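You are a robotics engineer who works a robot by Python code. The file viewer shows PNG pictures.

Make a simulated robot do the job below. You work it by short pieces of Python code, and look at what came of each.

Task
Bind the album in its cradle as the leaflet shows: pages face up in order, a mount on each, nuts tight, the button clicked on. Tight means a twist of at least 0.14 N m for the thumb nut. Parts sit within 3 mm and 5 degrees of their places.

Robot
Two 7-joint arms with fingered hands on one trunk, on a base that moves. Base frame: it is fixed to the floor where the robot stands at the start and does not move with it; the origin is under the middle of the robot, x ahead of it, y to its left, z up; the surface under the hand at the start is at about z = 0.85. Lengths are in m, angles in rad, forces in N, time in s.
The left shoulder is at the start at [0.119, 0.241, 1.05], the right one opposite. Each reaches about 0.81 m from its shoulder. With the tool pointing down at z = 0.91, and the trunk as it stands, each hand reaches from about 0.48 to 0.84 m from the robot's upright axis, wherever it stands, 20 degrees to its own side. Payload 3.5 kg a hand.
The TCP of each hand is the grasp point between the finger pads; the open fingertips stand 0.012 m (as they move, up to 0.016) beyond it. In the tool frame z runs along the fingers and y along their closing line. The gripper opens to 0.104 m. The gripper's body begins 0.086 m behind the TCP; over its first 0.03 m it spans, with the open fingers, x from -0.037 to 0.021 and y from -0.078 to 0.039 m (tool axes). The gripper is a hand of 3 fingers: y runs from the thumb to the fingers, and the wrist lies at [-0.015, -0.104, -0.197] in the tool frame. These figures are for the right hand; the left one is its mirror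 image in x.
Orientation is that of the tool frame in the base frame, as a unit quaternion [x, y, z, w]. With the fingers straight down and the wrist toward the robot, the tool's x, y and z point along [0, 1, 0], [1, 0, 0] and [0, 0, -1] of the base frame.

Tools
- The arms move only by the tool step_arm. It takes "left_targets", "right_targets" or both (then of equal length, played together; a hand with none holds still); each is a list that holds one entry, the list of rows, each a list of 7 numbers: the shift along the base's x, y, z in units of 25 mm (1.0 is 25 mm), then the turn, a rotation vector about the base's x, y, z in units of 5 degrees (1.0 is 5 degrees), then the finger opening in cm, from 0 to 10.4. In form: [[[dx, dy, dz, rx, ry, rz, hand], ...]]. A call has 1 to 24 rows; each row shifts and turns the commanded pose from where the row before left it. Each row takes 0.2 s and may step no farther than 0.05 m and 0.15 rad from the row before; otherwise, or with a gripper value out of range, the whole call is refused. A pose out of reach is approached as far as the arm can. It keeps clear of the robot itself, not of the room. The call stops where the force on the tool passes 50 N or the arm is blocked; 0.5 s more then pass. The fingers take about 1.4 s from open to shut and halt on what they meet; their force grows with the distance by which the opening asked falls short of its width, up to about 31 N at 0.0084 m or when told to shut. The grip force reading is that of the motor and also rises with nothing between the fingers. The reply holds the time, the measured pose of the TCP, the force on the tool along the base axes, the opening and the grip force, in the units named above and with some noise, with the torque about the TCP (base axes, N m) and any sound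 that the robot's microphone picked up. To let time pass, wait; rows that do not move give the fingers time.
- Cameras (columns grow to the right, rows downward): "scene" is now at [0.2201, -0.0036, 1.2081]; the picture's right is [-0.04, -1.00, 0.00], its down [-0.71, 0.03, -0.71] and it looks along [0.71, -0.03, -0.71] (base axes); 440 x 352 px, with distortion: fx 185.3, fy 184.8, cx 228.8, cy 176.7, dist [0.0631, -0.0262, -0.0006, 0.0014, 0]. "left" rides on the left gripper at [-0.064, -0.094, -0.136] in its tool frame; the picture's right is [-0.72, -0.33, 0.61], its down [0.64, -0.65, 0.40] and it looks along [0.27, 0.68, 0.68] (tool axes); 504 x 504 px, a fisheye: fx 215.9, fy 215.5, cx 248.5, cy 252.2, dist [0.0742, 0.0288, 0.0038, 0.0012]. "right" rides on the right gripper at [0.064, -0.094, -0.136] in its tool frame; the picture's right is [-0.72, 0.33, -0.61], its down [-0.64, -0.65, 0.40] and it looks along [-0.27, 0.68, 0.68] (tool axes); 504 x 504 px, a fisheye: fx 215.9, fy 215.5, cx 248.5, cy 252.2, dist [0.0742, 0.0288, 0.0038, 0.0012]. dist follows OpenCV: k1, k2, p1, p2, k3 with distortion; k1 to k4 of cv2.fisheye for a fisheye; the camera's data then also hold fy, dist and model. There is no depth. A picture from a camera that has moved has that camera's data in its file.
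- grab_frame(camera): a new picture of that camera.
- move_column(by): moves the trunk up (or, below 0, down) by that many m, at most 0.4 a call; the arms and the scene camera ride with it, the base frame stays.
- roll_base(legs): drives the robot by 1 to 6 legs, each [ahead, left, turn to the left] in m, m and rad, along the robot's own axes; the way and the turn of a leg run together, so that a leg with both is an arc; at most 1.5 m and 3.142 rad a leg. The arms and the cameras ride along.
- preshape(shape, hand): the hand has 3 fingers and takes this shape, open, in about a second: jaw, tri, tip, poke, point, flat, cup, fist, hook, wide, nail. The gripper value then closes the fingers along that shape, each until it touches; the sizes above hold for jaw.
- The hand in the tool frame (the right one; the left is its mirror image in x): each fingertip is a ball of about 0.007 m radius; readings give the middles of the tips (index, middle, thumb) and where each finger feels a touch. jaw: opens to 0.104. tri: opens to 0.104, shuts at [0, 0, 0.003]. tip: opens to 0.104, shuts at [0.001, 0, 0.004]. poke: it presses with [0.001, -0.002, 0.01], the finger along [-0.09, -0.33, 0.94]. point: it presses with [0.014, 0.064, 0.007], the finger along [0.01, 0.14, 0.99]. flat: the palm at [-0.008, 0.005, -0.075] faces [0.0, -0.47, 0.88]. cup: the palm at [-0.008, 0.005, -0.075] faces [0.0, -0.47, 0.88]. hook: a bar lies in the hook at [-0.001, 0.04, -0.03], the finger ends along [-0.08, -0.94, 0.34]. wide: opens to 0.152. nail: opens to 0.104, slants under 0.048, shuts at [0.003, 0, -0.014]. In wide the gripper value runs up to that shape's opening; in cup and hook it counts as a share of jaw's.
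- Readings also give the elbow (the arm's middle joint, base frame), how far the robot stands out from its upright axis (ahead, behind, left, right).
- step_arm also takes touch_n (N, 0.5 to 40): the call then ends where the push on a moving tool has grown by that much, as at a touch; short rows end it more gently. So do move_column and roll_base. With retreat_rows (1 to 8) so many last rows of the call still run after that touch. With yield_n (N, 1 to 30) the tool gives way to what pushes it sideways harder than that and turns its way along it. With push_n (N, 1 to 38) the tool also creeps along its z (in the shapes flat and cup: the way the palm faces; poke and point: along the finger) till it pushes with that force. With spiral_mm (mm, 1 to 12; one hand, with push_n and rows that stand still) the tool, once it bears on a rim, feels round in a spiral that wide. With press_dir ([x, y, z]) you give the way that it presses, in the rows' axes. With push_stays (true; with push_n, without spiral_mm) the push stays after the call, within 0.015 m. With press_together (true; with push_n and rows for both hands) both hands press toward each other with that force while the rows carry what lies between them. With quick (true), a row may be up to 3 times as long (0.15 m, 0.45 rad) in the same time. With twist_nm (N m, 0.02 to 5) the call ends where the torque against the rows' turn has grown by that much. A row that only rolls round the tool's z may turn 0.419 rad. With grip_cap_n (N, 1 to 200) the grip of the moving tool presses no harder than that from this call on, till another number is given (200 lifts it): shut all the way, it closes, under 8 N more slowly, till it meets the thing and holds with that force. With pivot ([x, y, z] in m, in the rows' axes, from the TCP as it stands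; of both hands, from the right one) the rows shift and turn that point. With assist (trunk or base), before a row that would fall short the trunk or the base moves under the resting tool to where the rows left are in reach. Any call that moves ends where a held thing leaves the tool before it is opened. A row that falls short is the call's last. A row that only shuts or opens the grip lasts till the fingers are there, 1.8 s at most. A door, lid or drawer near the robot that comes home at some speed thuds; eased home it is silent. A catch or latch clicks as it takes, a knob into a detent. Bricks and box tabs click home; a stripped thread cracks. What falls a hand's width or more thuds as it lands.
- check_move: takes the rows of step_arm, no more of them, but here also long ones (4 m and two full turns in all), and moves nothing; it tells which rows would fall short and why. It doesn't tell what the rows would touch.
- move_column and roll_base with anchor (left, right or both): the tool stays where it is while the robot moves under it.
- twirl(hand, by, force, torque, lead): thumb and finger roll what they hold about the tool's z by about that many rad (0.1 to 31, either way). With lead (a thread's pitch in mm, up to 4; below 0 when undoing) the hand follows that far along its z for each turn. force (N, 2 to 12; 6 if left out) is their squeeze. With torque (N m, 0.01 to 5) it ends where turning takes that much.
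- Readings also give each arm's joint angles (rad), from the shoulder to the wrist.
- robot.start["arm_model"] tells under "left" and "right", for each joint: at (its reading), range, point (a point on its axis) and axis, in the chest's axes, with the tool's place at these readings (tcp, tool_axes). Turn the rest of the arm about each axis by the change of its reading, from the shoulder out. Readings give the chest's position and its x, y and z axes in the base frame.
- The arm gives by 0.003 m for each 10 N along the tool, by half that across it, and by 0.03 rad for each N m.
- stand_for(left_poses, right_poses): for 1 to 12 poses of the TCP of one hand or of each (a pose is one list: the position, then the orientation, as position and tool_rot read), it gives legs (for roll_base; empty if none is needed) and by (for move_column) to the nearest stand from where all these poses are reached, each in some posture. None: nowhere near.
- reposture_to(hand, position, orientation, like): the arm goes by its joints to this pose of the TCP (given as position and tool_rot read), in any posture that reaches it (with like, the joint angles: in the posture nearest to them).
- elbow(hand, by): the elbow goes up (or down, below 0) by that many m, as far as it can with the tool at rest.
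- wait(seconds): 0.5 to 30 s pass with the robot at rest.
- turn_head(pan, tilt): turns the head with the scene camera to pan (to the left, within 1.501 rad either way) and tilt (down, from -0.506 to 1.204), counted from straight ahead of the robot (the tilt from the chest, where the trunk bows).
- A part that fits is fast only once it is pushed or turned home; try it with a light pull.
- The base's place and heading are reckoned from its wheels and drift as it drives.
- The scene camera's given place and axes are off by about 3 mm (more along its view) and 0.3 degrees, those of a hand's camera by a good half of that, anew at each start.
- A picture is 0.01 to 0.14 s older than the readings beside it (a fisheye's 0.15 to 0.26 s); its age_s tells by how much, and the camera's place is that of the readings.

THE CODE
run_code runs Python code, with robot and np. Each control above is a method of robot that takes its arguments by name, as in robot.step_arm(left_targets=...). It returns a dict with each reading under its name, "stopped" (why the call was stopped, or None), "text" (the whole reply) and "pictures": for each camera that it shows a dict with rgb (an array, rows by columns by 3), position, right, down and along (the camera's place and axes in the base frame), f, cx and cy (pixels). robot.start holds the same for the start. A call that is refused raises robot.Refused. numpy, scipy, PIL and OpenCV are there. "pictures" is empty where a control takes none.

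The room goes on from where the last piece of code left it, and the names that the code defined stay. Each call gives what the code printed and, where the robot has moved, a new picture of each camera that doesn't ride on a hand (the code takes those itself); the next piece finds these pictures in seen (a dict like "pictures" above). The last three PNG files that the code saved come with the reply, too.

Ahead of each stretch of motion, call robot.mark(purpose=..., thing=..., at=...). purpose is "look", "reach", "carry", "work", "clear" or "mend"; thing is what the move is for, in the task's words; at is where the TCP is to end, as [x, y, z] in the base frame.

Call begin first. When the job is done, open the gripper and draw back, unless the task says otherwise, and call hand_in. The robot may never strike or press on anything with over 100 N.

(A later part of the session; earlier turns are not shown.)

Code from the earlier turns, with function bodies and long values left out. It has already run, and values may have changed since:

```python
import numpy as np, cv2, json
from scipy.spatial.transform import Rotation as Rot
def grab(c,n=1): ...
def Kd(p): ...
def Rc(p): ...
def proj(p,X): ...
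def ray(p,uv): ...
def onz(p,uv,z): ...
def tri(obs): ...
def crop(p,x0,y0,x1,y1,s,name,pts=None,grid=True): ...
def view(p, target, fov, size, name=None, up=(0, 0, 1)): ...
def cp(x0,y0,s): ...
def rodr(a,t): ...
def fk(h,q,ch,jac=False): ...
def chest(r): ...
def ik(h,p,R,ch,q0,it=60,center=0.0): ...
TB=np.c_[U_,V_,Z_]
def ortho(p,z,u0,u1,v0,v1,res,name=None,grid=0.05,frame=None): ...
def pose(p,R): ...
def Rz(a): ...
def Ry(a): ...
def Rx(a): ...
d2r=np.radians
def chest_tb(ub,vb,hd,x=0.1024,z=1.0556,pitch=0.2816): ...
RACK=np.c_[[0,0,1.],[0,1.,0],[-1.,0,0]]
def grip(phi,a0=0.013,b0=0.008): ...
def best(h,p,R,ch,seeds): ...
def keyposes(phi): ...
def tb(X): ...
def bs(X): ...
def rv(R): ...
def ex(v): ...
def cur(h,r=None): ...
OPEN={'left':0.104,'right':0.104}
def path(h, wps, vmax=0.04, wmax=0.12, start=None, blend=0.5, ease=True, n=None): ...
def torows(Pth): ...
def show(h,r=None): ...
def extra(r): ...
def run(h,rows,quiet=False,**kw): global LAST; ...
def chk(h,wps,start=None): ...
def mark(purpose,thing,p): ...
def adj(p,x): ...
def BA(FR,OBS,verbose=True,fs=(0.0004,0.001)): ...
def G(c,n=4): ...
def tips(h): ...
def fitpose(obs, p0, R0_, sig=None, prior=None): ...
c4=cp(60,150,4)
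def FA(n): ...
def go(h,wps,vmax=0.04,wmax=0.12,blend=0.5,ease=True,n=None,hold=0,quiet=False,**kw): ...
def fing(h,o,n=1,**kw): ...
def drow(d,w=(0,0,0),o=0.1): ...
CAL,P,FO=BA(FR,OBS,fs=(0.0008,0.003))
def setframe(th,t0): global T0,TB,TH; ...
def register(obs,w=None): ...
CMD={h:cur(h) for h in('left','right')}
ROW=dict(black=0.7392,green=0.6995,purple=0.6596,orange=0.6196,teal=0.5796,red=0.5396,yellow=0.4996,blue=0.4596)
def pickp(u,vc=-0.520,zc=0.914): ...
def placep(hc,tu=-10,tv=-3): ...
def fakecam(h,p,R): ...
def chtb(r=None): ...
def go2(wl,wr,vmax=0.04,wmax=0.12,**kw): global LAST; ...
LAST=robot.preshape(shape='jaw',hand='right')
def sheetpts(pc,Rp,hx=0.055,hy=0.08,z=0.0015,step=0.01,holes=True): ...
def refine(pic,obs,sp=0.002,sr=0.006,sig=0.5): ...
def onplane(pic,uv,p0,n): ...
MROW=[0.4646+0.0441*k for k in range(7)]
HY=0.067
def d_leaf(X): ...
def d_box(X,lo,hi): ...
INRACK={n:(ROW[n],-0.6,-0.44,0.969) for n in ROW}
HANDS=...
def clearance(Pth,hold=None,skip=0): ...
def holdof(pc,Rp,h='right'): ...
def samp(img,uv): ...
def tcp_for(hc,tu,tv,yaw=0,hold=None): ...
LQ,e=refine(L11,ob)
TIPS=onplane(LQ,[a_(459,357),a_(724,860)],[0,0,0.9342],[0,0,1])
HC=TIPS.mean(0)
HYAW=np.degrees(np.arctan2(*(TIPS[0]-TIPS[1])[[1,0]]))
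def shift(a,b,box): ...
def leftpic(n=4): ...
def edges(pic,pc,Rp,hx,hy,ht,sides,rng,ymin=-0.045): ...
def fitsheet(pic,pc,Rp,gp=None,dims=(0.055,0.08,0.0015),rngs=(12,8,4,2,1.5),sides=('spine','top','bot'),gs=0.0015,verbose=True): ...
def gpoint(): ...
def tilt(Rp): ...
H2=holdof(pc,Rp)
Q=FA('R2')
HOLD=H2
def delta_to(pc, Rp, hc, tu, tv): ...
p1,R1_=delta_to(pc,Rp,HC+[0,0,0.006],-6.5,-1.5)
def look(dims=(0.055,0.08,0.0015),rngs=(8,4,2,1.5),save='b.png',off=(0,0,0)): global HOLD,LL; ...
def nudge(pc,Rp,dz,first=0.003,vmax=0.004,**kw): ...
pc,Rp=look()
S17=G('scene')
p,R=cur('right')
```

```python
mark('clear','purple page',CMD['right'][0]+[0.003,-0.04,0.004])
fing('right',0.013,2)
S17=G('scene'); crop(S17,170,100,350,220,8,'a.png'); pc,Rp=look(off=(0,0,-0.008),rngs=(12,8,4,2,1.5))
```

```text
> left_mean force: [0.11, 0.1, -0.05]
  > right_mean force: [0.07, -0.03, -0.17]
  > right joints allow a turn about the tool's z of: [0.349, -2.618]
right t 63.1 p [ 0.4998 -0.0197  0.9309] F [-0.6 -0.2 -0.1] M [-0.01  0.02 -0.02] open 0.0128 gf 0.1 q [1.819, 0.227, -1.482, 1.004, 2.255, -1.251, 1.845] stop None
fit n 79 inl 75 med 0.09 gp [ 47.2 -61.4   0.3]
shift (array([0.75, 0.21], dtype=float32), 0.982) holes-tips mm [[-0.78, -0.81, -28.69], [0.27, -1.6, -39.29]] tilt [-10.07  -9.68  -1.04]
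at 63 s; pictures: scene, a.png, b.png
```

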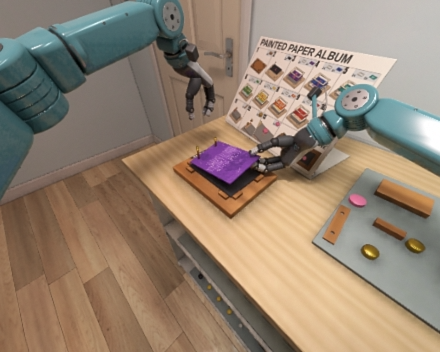

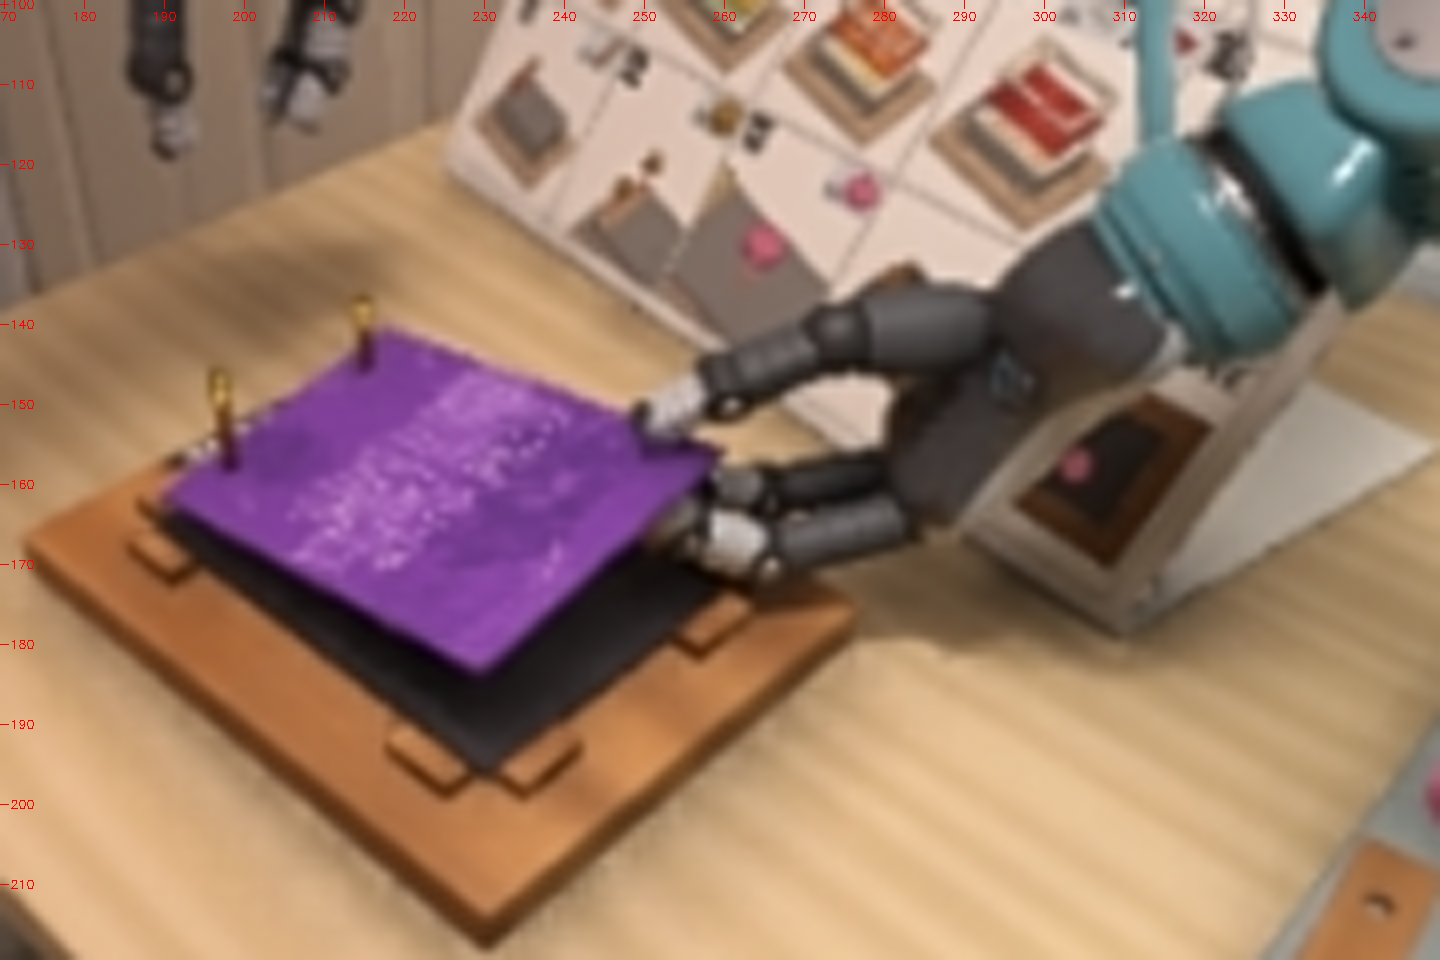

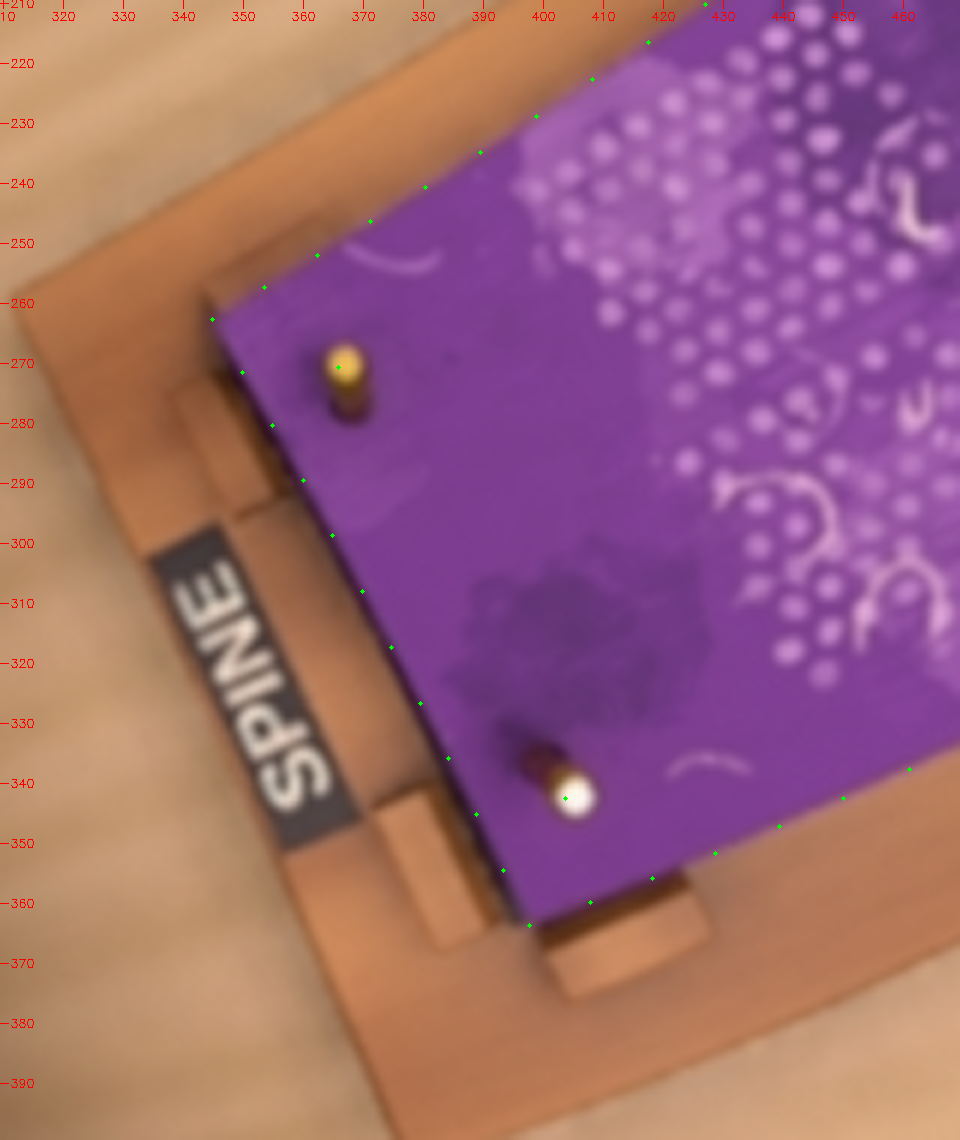

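```python
go('right',[(CMD['right'][0]+[0.006,-0.036,0.002],None,0.015)],vmax=0.01,hold=1)
S17=G('scene'); crop(S17,170,100,350,220,8,'a.png')
def lookflat(ztop,dims=(0.055,0.08,0.0015),save='b.png'):
    global LL
    LL=leftpic(); pc,Rp=fitsheet(LL,np.array([HC[0],HC[1]-HY,ztop-dims[2]]),np.eye(3),None,dims=dims,rngs=(2.5,2,1.5))
    hh=pc+np.array([[0.032,HY,0],[-0.032,HY,0]])@Rp.T
    print('shift',LL['sh'],'holes-tips mm',np.round((hh-TIPS)*1000,2).tolist(),'tilt',tilt(Rp),'centre',pc)
    if save: crop(LL,310,180,504,400,5,save,proj(LL,bs(np.vstack([sheetpts(pc,Rp,*dims,holes=False),TIPS]))))
    return pc,Rp
lookflat(0.8795);
```

```text
> right joints allow a turn about the tool's z of: [0.524, -2.793]
right t 65.0 p [ 0.5057 -0.0567  0.9321] F [ 0.1 -0.2  0.3] M [-0.01  0.01 -0.01] open 0.0144 gf 0.0 q [1.822, 0.358, -1.496, 1.155, 2.269, -1.236, 1.859] stop None
   err mm [-0.8175 -0.2308  0.2671] deg [ 0.1794 -0.385   0.3037]
fit n 82 inl 66 med 0.16 gp None
shift (array([0.74, 0.19], dtype=float32), 0.994) holes-tips mm [[-0.71, -0.71, -52.26], [-0.54, -1.03, -51.62]] tilt [-1.15  0.58  0.25] centre [0.4541 0.0408 0.8836]
at 65 s; pictures: scene, a.png, b.png
```

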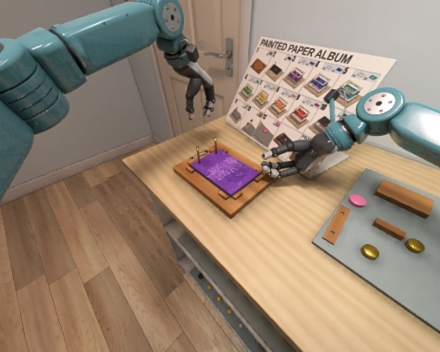

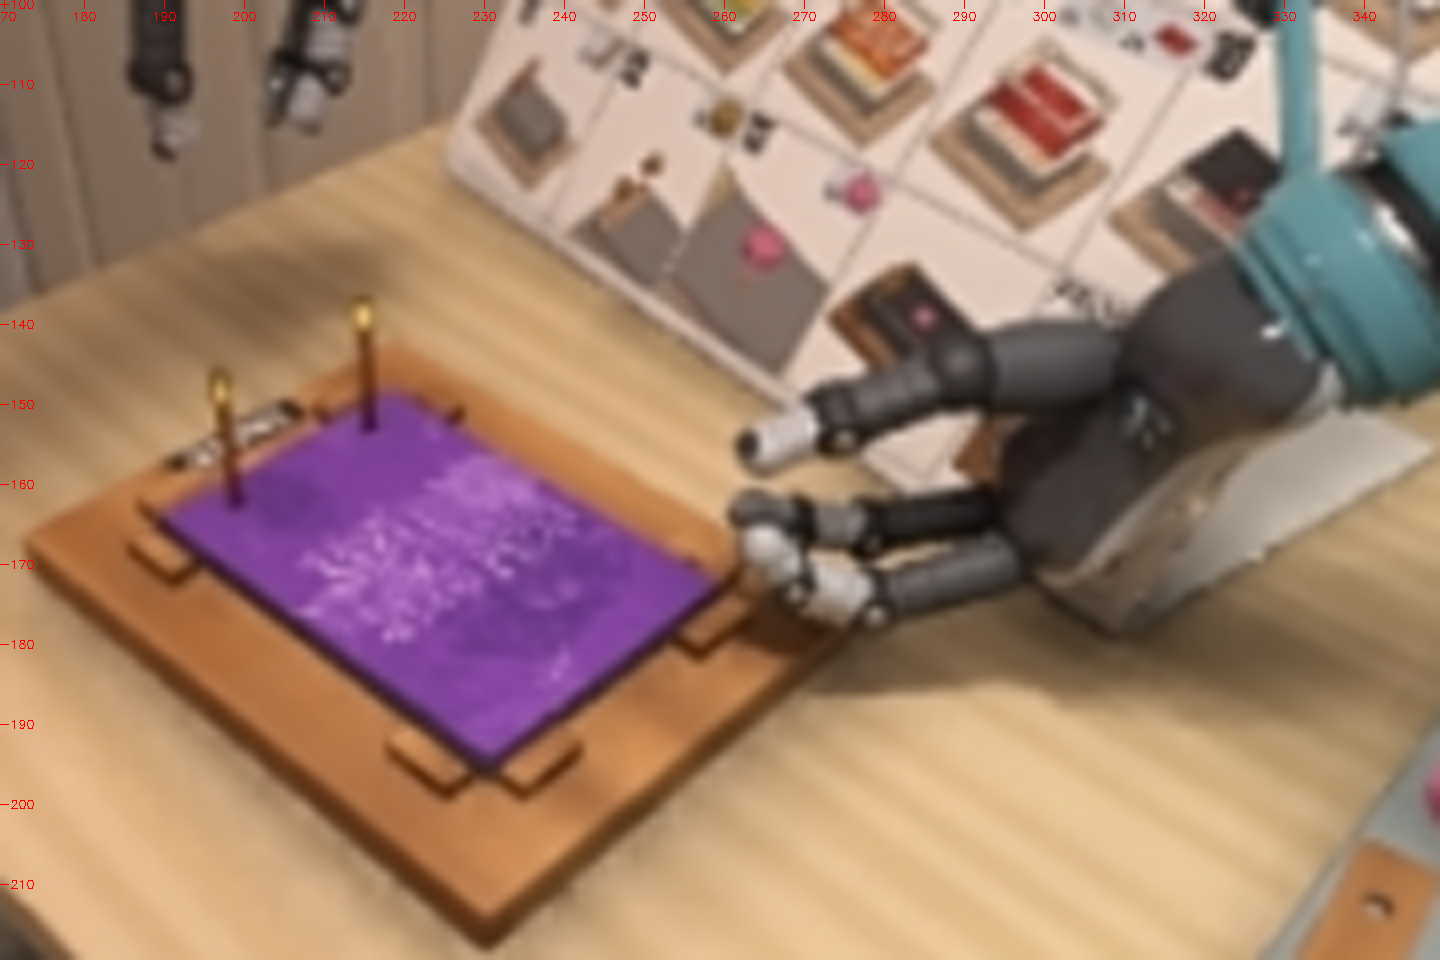

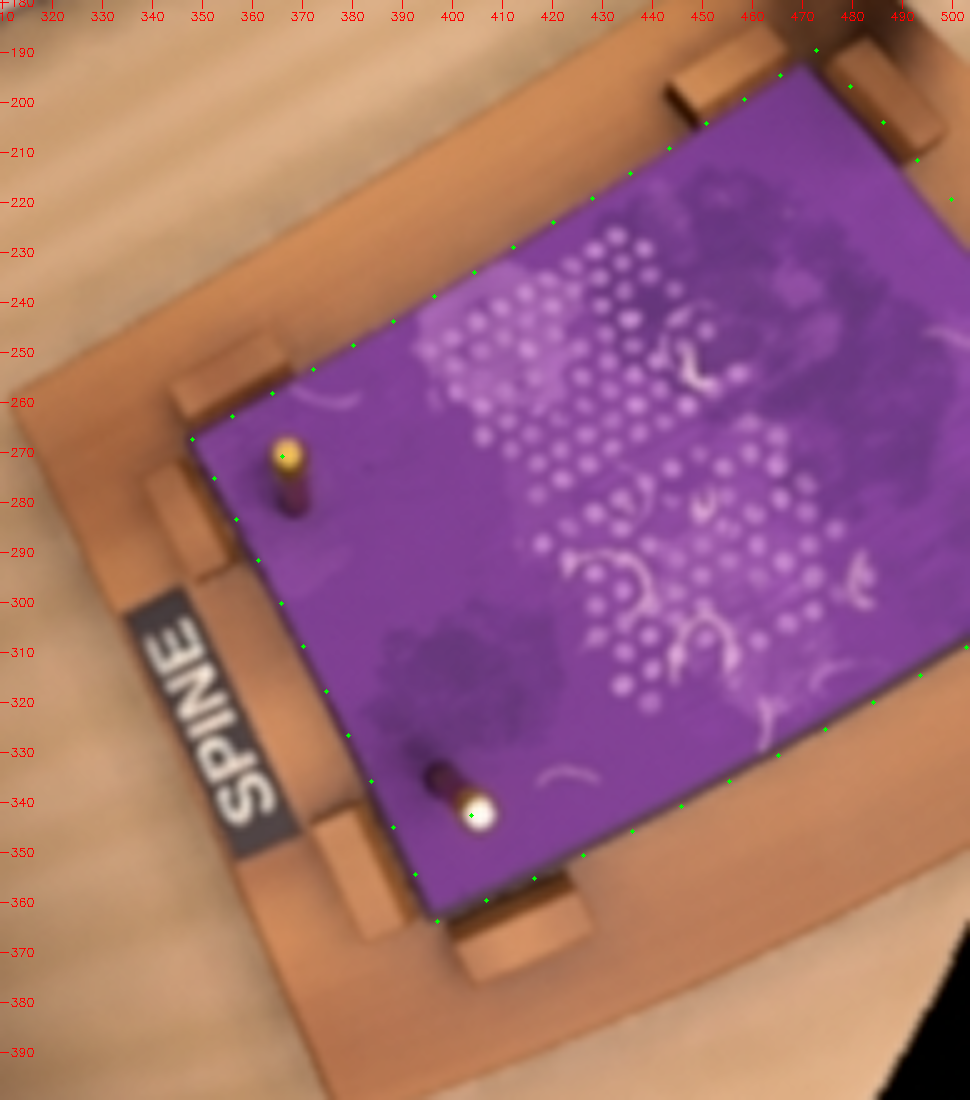

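```python
def findtips(pic,guess):
    g=cv2.GaussianBlur(pic['rgbf'][...,:2].mean(2).astype(np.float32),(0,0),0.3); out=[]
    ang=np.linspace(0,2*np.pi,24,endpoint=False); C=np.c_[np.cos(ang),np.sin(ang)]
    S=lambda uv: cv2.remap(g,uv[...,0].astype(np.float32),uv[...,1].astype(np.float32),cv2.INTER_CUBIC)
    for uv,r in zip(proj(pic,bs(guess)),(2.7,3.0)):
        o=np.arange(-3,3.01,.1); U=np.stack(np.meshgrid(o,o),-1).reshape(-1,1,2)+uv
        sc=np.sqrt(np.clip(S(U+C*(r-.8))-S(U+C*(r+.8)),0,None)).mean(1); k=np.argmax(sc); out.append(U[k,0])
    return onplane(pic,out,[0,0,0.9342],[0,0,1])
def retips(pic=None):
    global TIPS,HC,HYAW
    T=findtips(pic or LL,TIPS); print('tips moved mm',np.round((T-TIPS)[:,:2]*1000,2).tolist(),'span',round(np.linalg.norm(T[0]-T[1])*1000,2))
    TIPS=T; HC=T.mean(0); HYAW=np.degrees(np.arctan2(*(T[0]-T[1])[[1,0]]))
print((findtips(LQ,TIPS)-TIPS)*1000); retips()
def pickpose(u,vfore,ztop,a0=0.015,b0=0.011,phi=40):
    g,Rg=grip(d2r(phi),a0,b0); return np.array([u,vfore+0.08,ztop-0.055])+RACK@g,RACK@Rg
def route_back(pk,Rk,o=0.018):
    p,R=CMD['right']; w=rv(Rk@R.T); F=lambda t: ex(t*w)@R
    v2=min(-0.42,pk[1]+0.17) if pk[1]<-0.7 else -0.43
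    return [([0.525,-0.22,1.02],F(0.3),o),([0.35*0.53+0.65*pk[0],v2,1.06],F(0.75),o),(pk+[0,0.01,0.055],Rk,o)]
pk,Rk=pickpose(MROW[0],-0.79,0.969); W=route_back(pk,Rk)
print(clearance(path('right',W,start=(*CMD['right'],0))))
p1,R1_=tcp_for(HC+[0,0,0.01],-6.5,-1.5)
r=chk('right',W+[(pk,Rk),(pk+[0,0.01,0.12],Rk),([0.52,-0.5,1.10],Ry(d2r(30))@Rk),([0.54,-0.27,1.04],Ry(d2r(65))@Rk),(p1,R1_)])
if r['text'].startswith('every'):
    mark('reach','mount',pk); go('right',W,vmax=0.046,wmax=0.135); print(tb(LAST['right_elbow']))
    R18=G('right'); X=np.vstack([sheetpts(np.array([MROW[k],-0.71,0.914]),RACK,z=0) for k in (0,1)])
    crop(R18,40,200,400,480,4,'a.png',proj(R18,bs(X)))
```

```text
[[-0.1478  0.0826  0.    ]
 [-0.2333 -0.1369  0.    ]]
tips moved mm [[-0.2, -1.03], [-0.41, -1.21]] span 64.37
{'hand-leaf': (0.035, 0), 'hand-rack': (0.028, 21), 'hand-table': (-0.002, 0)}
every row is in reach
right fingertips at the last pose, as now bent (base frame): [[0.486, 0.105, 0.947], [0.478, 0.09, 0.946], [0.485, 0.098, 0.976]]
  > right joints allow a turn about the tool's z of: [2.793, -1.396]
right t 69.2 p [ 0.4645 -0.766   1.0148] F [-0.  -0.6 -0.5] M [0.02 0.01 0.01] open 0.0177 gf 0.1 q [2.407, 2.353, -1.175, 1.751, 1.986, -1.758, 0.293] stop None
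   err mm [-0.087   1.2146 -0.8812] deg [ 0.0443  0.0117 -0.0329]
[ 0.185  -0.8085  0.962 ]
at 69 s; pictures: scene, a.png
```

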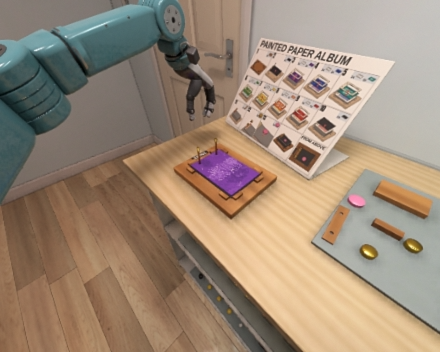

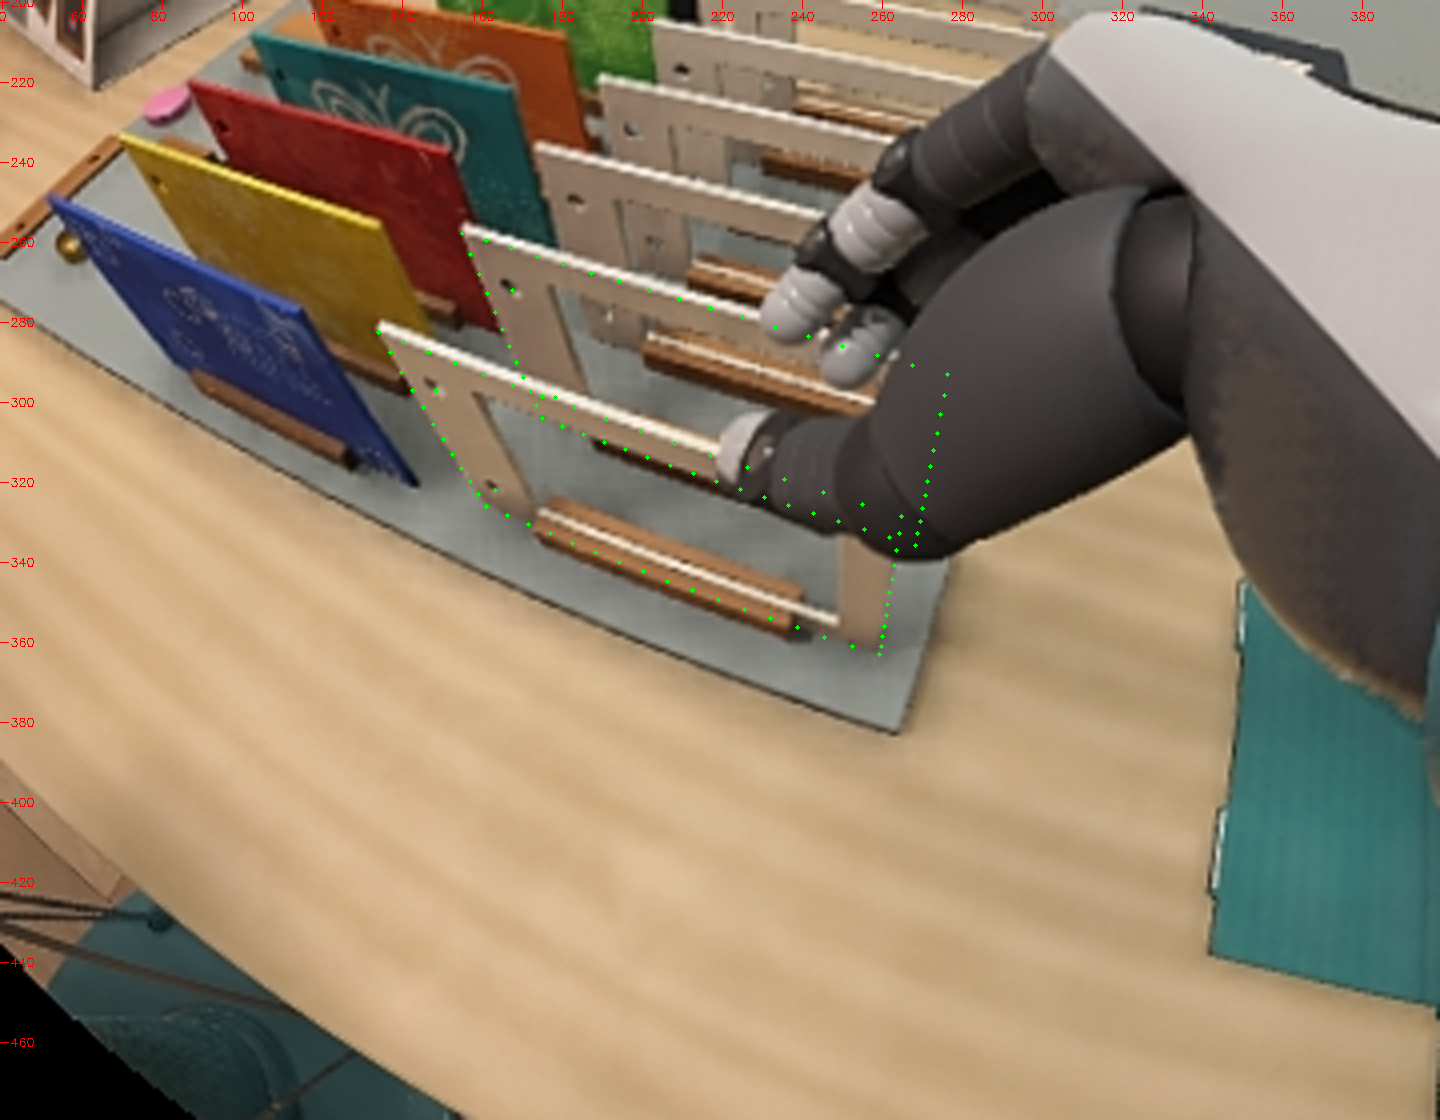

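```python
def simq(h,Pth,q0=None):
    ch=chtb(); q=np.array(q0 if q0 is not None else LAST[h+'_joint angles']); Q=[q]
    for p,R,o in Pth[1:]:
        q,e,m=ik(h,p,R,ch,q,it=8); Q.append(q)
    return np.array(Q)
def armclear(h,Q):
    ch=chtb(); out={}
    for i,q in enumerate(Q):
        pts=fk(h,q,ch)[2]; X=np.array([pts[1]+(pts[3]-pts[1])*t for t in np.linspace(0.3,1,6)]+[pts[3]+(pts[5]-pts[3])*t for t in np.linspace(0,1,8)])
        ds={'leaf':d_leaf(X),'rack':np.min([d_box(X,[u-.002,v0,0.85],[u+.002,v1,zt]) for u,v0,v1,zt in INRACK.values()]+[np.ones(len(X))],axis=0),'table':d_box(X,[0.28,-2,0],[1,0.32,0.852])}
        for k,d in ds.items():
            if d.min()<out.get(k,(9,))[0]: out[k]=(round(float(d.min()),3),i)
    return out
q0=[1.822,0.358,-1.496,1.155,2.269,-1.236,1.859]; st=fk('right',np.array(q0),chtb())
Q=simq('right',path('right',W,0.046,0.135,start=(st[0],st[1],0)),q0); print(Q[-1],fk('right',Q[-1],chtb())[2][3],armclear('right',Q))
qq=np.array([1.819,0.227,-1.482,1.004,2.253,-1.251,1.845]); print(fk('right',qq,chtb())[2][3],armclear('right',[qq]))
a_=cp(40,200,4)
ob=[([MROW[0],-0.63,0.969],a_(379,324)),([MROW[1],-0.63,0.969],a_(464,227)),([MROW[2],-0.63,0.969],a_(537,146)),([ROW['blue'],-0.44,0.969],a_(51,199)),([ROW['blue'],-0.6,0.969],a_(300,312)),([ROW['yellow'],-0.6,0.969],a_(378,222)),([ROW['red'],-0.6,0.969],a_(449,151)),([ROW['teal'],-0.6,0.969],a_(514,86)),([ROW['blue']-.0015,-0.6,0.859],a_(417,487)),([MROW[0]-.0015,-0.79,0.859],a_(880,648))]
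Qc,e=refine(R18,ob); print(e.tolist(),(tb(Qc['position'])-tb(R18['position']))*1000,np.degrees(TB.T@rv(Rc(Qc).T@Rc(R18))))
def handerr(Qc,Rr):
    p,R=cur('right'); pt=Qc['position']+Rc(Qc).T@Rc(Rr)@(bs(p)-Rr['position']); return (tb(pt)-p)
print('true tcp - read',handerr(Qc,R18)*1000)
crop(R18,0,0,504,504,2,'a.png');
```

```text
[ 2.5884  2.2965 -1.1813  1.7414  1.8835 -1.8961  0.3432] [ 0.215  -0.8045  0.9401] {'leaf': (0.094, 0), 'rack': (0.081, 0), 'table': (0.109, 18)}
[ 0.509  -0.4183  1.047 ] {'leaf': (0.087, 0), 'rack': (0.08, 0), 'table': (0.195, 0)}
[[0.2, 0.4], [-0.2, -0.0], [-0.4, -0.4], [-0.4, -0.6], [0.4, -0.6], [0.4, 0.5], [0.1, -0.2], [-0.7, 0.4], [0.8, -0.0], [-0.1, 0.6]] [-1.5583 -1.1012 -0.654 ] [ 0.1951  0.2179 -0.1088]
true tcp - read [-2.037  -0.7845 -0.8783]
at 69 s; pictures: a.png
```

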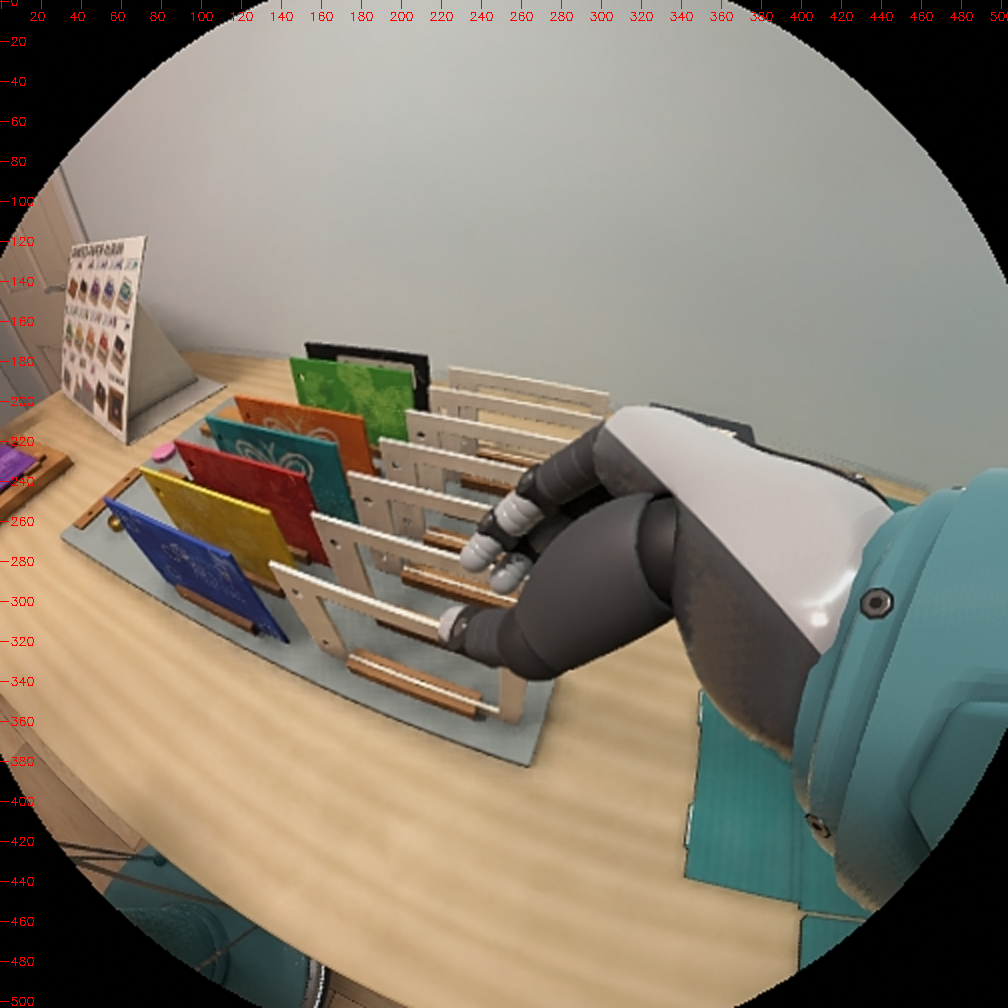

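```python
HOLDP=HOLD_page=(np.array([0.0145,0.002,0.076]),H2[1])
def pinch(name):
    fing('right',0.0,1,quiet=True)
    for i in range(3):
        T=LAST.get('right_touch',[])
        if sum(isinstance(t,list) for t in T)==3 and LAST['right_finger_force']>27: break
        fing('right',0.0,2,quiet=True)
    print('pinch',i,LAST.get('right_touch'),LAST['right_finger_force'],LAST['right_opening'],LAST['time'])
OFF=np.array([0.0015,0.0008,0.0005])
go('right',[(pk+OFF+[0,0,0.03],Rk,0.013),(pk+OFF,Rk,0.012)],vmax=0.02); print(tips('right'))
pinch('mount'); R19=G('right')
mark('carry','mount',p1); del INRACK['m0']
go('right',[(CMD['right'][0]+[0,0,0.022],None,0.0)],vmax=0.015)
R20=G('right'); crop(R19,100,200,340,440,4,'a.png'); crop(R20,100,200,340,440,4,'b.png');
```

```text
> right joints allow a turn about the tool's z of: [3.142, -1.396]
right t 70.5 p [ 0.4656 -0.776   0.9616] F [-0.1 -0.2  0.1] M [0.   0.01 0.01] open 0.0105 gf 0.0 q [2.464, 2.44, -1.306, 1.752, 1.939, -1.709, 0.169] stop None
   err mm [-0.4783  0.4803  0.4188] deg [-0.0289  0.0412  0.1491]
[[ 0.4789 -0.7688  0.9626]
 [ 0.4789 -0.7822  0.9514]
 [ 0.4517 -0.7745  0.9595]]
pinch 0 [[0.006, 0.0011, 0.0037], [-0.0086, 0.0012, 0.0033], [0.0, -0.0012, 0.001]] 31.1 0.0 71.8
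  > right_touch: [[0.0064, 0.0007, 0.0034], [-0.0097, 0.0014, 0.0027], [0.0004, -0.0014, 0.0018]]
  > right joints allow a turn about the tool's z of: [2.967, -1.396]
right t 72.8 p [ 0.4656 -0.7758  0.9839] F [-0.5 -0.5 -0.1] M [-0.   -0.01  0.04] open 0.0 gf 30.6 q [2.442, 2.395, -1.237, 1.73, 1.958, -1.744, 0.213] stop None
   err mm [-0.5288  0.6982  0.7188] deg [ 0.0443  0.0117 -0.0329]
at 73 s; pictures: scene, a.png, b.png
```

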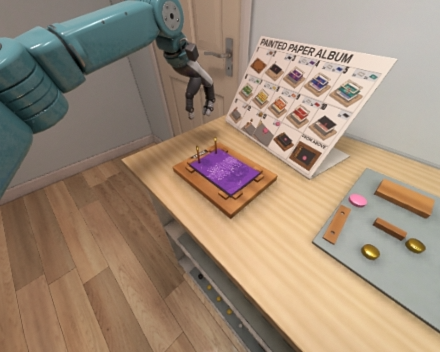

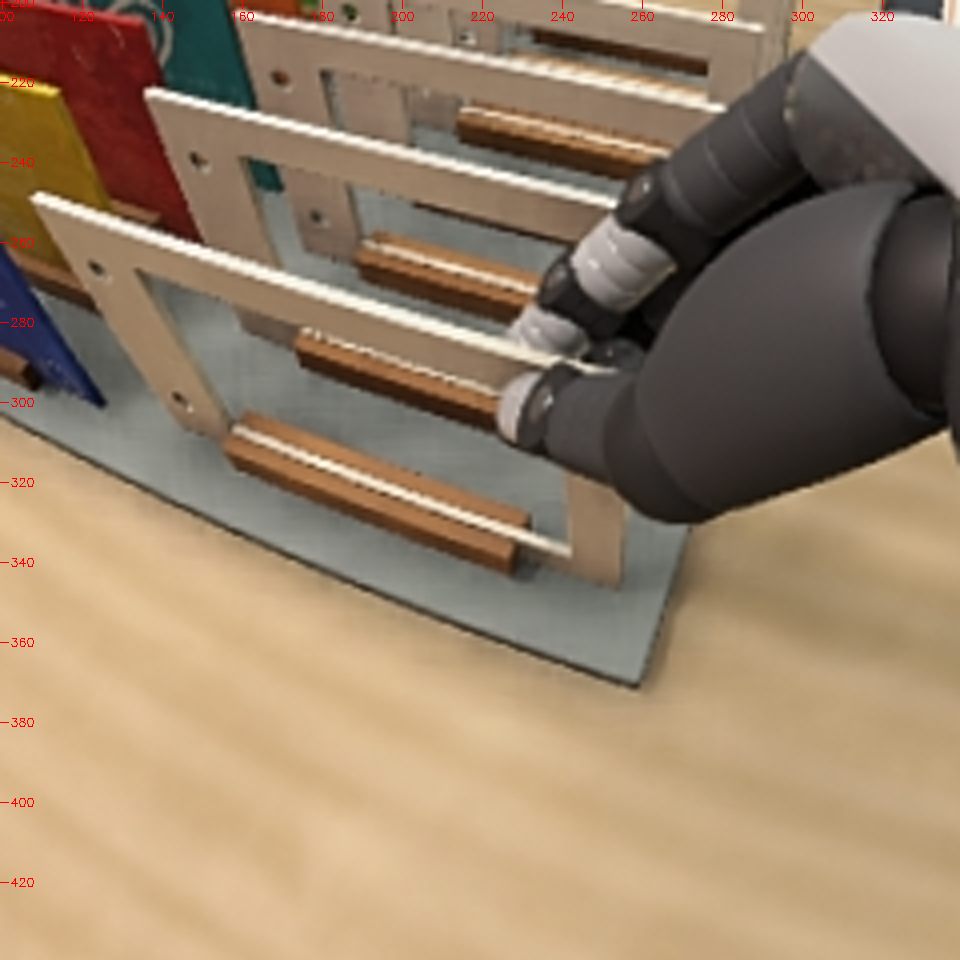

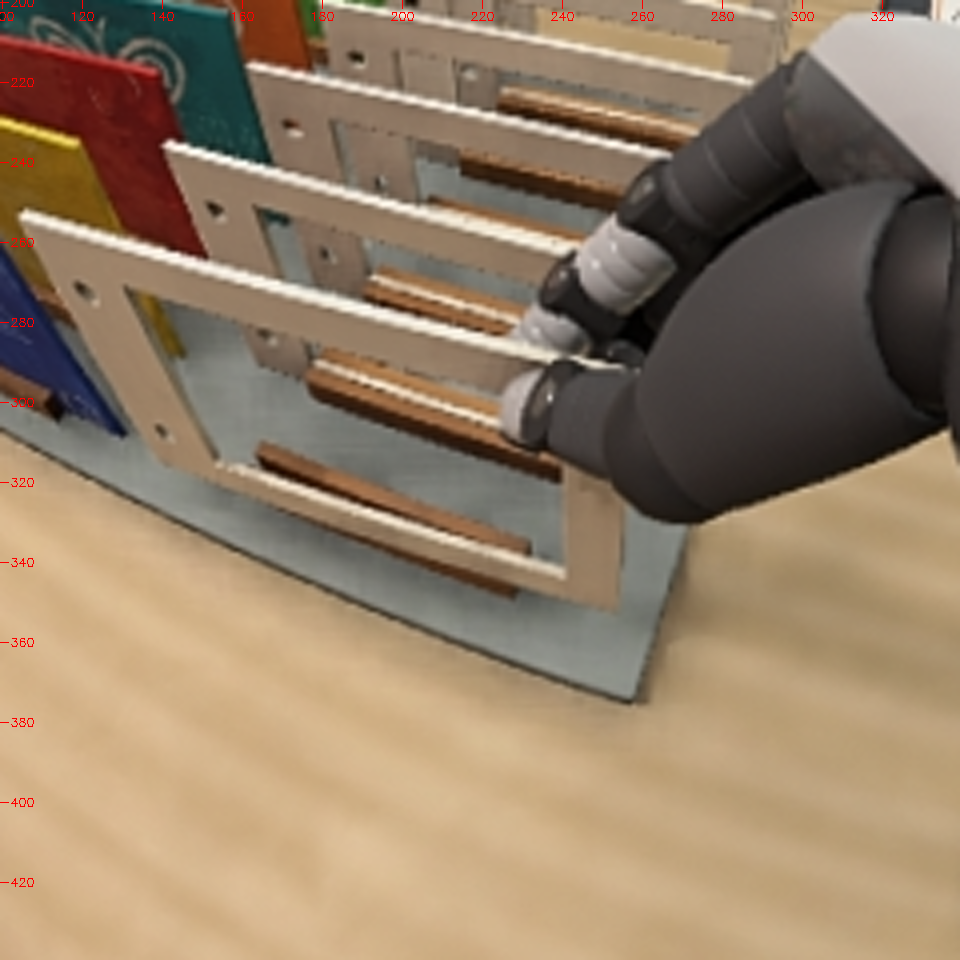

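```python
def nominal(a0=0.015,b0=0.011,phi=40,roll=5,pitch=0):
    g,Rg=grip(d2r(phi),a0,b0); Rr=Rz(d2r(roll))@Rx(d2r(pitch)); return Rr@(Rg.T@(-g)),Rr@Rg.T
def route_fwd(hold,above=0.028,tu=-6.5,tv=-1.5,lift=1.095):
    p,R=CMD['right']; p1,R1=tcp_for(HC+[0,0,above],tu,tv,HYAW,hold); w=rv(R1@R.T); F=lambda t: ex(t*w)@R
    if p[1]<-0.7: W=[([p[0],p[1]+0.008,lift+0.005],R,0),([0.4*0.54+0.6*p[0],-0.53,lift+0.005],F(0.25),0)]
    else: W=[([p[0],p[1]+0.006,p[2]+0.04],R,0),([p[0]*0.8+0.2*0.55,-0.46,lift],F(0.05),0)]
    W+=[([0.54,-0.27,1.045],F(0.7),0),(p1+[0.006,-0.06,0.02],F(0.96),0),(p1,R1,0)]
    return W
def plan(W,hold=None,vmax=0.042,wmax=0.125):
    Pth=path('right',W,vmax,wmax,start=(*CMD['right'],OPEN['right'])); Q=simq('right',Pth)
    print(len(Pth)-1,'rows',clearance(Pth,hold,skip=1),'\n arm',armclear('right',Q)); return chk('right',W)['text'].startswith('every')
HOLD=nominal(roll=4); print(HOLD[0],HOLDP[0],np.degrees(rv(HOLDP[1]@nominal(roll=0)[1].T)))
W=route_fwd(HOLD)
if plan(W,HOLD):
    go('right',W,vmax=0.042,wmax=0.125); print(tb(LAST['right_elbow']))
    LL=leftpic(); R21=G('right'); p,R=cur('right'); X=bs(sheetpts(p+R@HOLD[0],R@HOLD[1]))
    crop(R21,80,200,340,440,4,'a.png',proj(R21,X)); crop(LL,280,150,504,450,4,'b.png',proj(LL,X));
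```

```text
[0.0215 0.0015 0.079 ] [0.0145 0.002  0.076 ] [ 0.095  -2.8232  7.9847]
23 rows {'hand-leaf': (0.038, 23), 'hand-rack': (0.032, 1), 'hand-table': (0.046, 23), 'sheet-leaf': (0.142, 17), 'sheet-rack': (0.016, 3), 'sheet-table': (0.015, 1)} 
 arm {'leaf': (0.093, 23), 'rack': (0.068, 21), 'table': (0.136, 0)}
every row is in reach
right fingertips at the last pose, as now bent (base frame): [[0.486, 0.099, 0.973], [0.479, 0.084, 0.973], [0.484, 0.093, 0.984]]
  > right_touch: [[0.0066, 0.001, 0.0033], [-0.0102, 0.001, 0.0029], [-0.0001, -0.0025, 0.0019]]
  > right joints allow a turn about the tool's z of: [0.175, -2.793]
right t 77.8 p [ 0.501  -0.0254  0.9795] F [ 0.8  0.1 -0.4] M [ 0.03 -0.01  0.01] open 0.0 gf 31.1 q [1.754, 0.117, -1.089, 0.846, 1.974, -1.571, 1.944] stop None
   err mm [0.009  0.2955 0.8884] deg [0.4069 0.0081 0.2577]
[ 0.4991 -0.3921  1.0355]
at 78 s; pictures: scene, a.png, b.png
```

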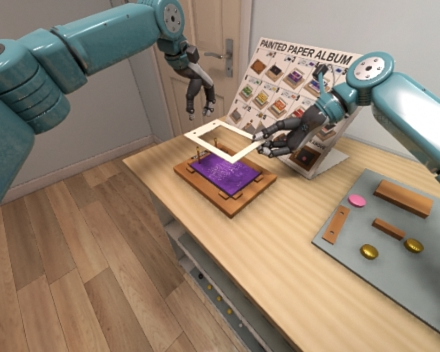

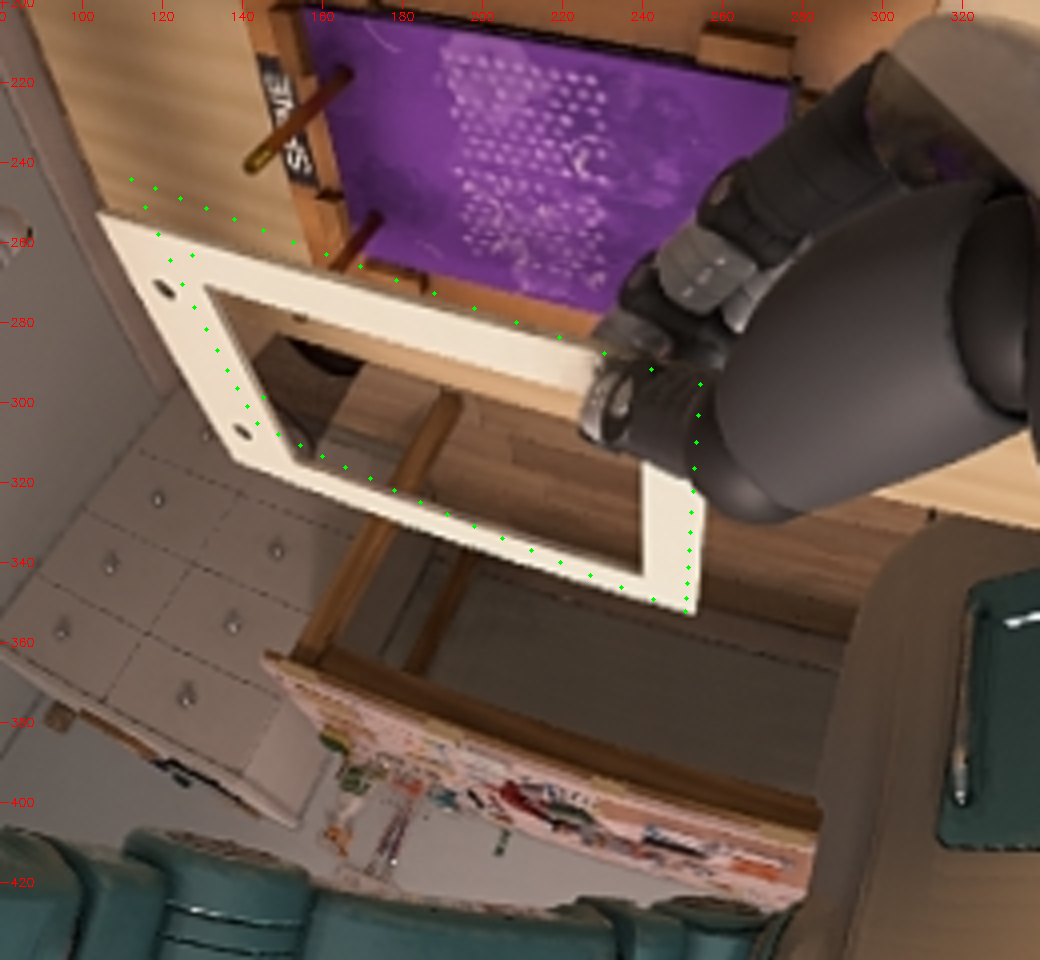

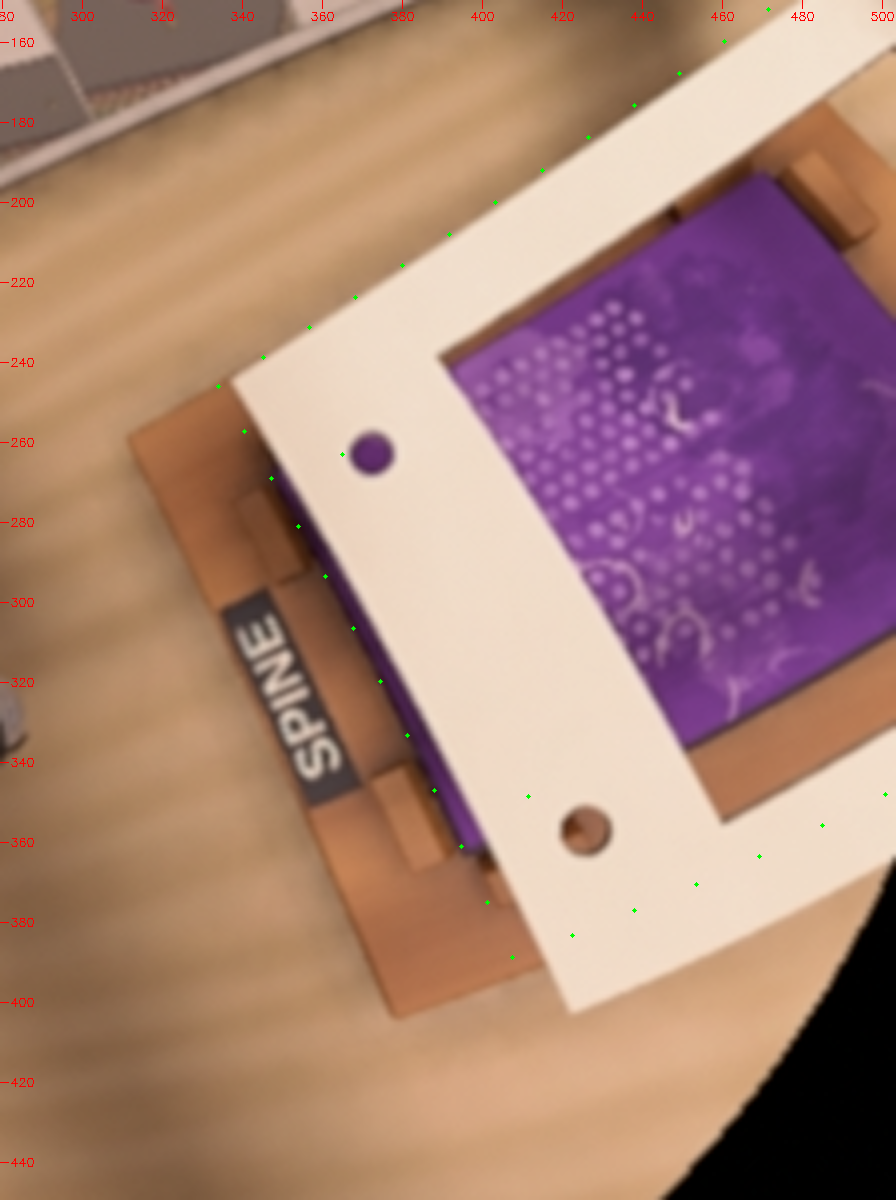

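```python
def coarse(pic,hold,dims):
    # search turns about the pinch for the best edge support, then refine
    p,R=cur('right'); hx,hy,ht=dims
    m=np.array([[x,hy,ht] for x in np.linspace(-hx+.005,hx-.005,14)]+[[s*hx,y,ht] for s in(-1,1) for y in np.arange(0.0,hy-.004,.007)])
    g=np.sqrt(sum(cv2.Sobel(cv2.GaussianBlur(pic['rgbf'][...,c].astype(np.float32),(0,0),1.6),cv2.CV_32F,a,b)**2 for c in range(3) for a,b in((1,0),(0,1)))); g=np.minimum(g,90)
    Ml=hold[0]+m@hold[1].T; cand=[]
    A=np.array([[a,b,c] for a in np.arange(-7,7.1,1.4) for b in np.arange(-6,6.1,.75) for c in np.arange(-12,12.1,3)]); RR=Rot.from_rotvec(d2r(A)).as_matrix()
    for dz in np.arange(-.006,.0061,.002):
        X=p+(np.einsum('nij,kj->nki',RR,Ml)+[0,0,dz])@R.T; uv=proj(pic,bs(X.reshape(-1,3))).reshape(len(A),-1,2).astype(np.float32)
        sc=cv2.remap(g,uv[...,0],uv[...,1],cv2.INTER_LINEAR).mean(1)
        cand+=[(sc[k],dz,k) for k in np.argsort(-sc)[:3]]
    cand.sort(reverse=True); return [(p+R@(RR[k]@hold[0]+[0,0,dz]),R@RR[k]@hold[1],s) for s,dz,k in cand[:6]]
def look0(dims=(0.055,0.08,0.0014),save='b.png'):
    global HOLD,LL
    LL=leftpic(); C=coarse(LL,HOLD,dims); print('coarse',[round(float(c[2])) for c in C])
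    pc,Rp=fitsheet(LL,C[0][0],C[0][1],gpoint(),dims=dims,rngs=(6,4,2,1.5))
    HOLD=holdof(pc,Rp); hh=pc+np.array([[0.032,HY,0],[-0.032,HY,0]])@Rp.T
    print('shift',LL['sh'],'holes-tips mm',np.round((hh-TIPS)*1000,2).tolist(),'tilt',tilt(Rp),'hold',HOLD[0],np.degrees(rv(HOLD[1]@nominal(roll=0)[1].T)))
    if save: crop(LL,290,170,504,430,4,save,proj(LL,bs(sheetpts(pc,Rp,*dims))))
    return pc,Rp
pc,Rp=look0()
p1,R1_=delta_to(pc,Rp,HC+[0,0,0.006],-6.5,-1.5)
plan([(p1,R1_,0),(p1-[0,0,0.028],R1_,0)],HOLD,0.012,0.04)
```

```text
coarse [79, 79, 79, 79, 78, 78]
fit n 62 inl 43 med 0.15 gp [ 47.4 -66.2   0.6]
shift (array([0.98, 0.02], dtype=float32), 0.966) holes-tips mm [[4.55, -1.44, 14.31], [5.17, 0.75, 9.07]] tilt [-12.58  -4.81  -2.91] hold [0.0231 0.0122 0.0791] [-6.5099  2.6501  7.3033]
8 rows {'hand-leaf': (-0.007, 8), 'hand-rack': (0.23, 8), 'hand-table': (-0.008, 8), 'sheet-leaf': (0.138, 8), 'sheet-rack': (0.4, 8), 'sheet-table': (0.023, 8)} 
 arm {'leaf': (0.048, 8), 'rack': (0.047, 8), 'table': (0.146, 8)}
every row is in reach
right fingertips at the last pose, as now bent (base frame): [[0.486, 0.099, 0.924], [0.48, 0.085, 0.923], [0.486, 0.093, 0.935]]
at 78 s; pictures: scene, b.png
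```

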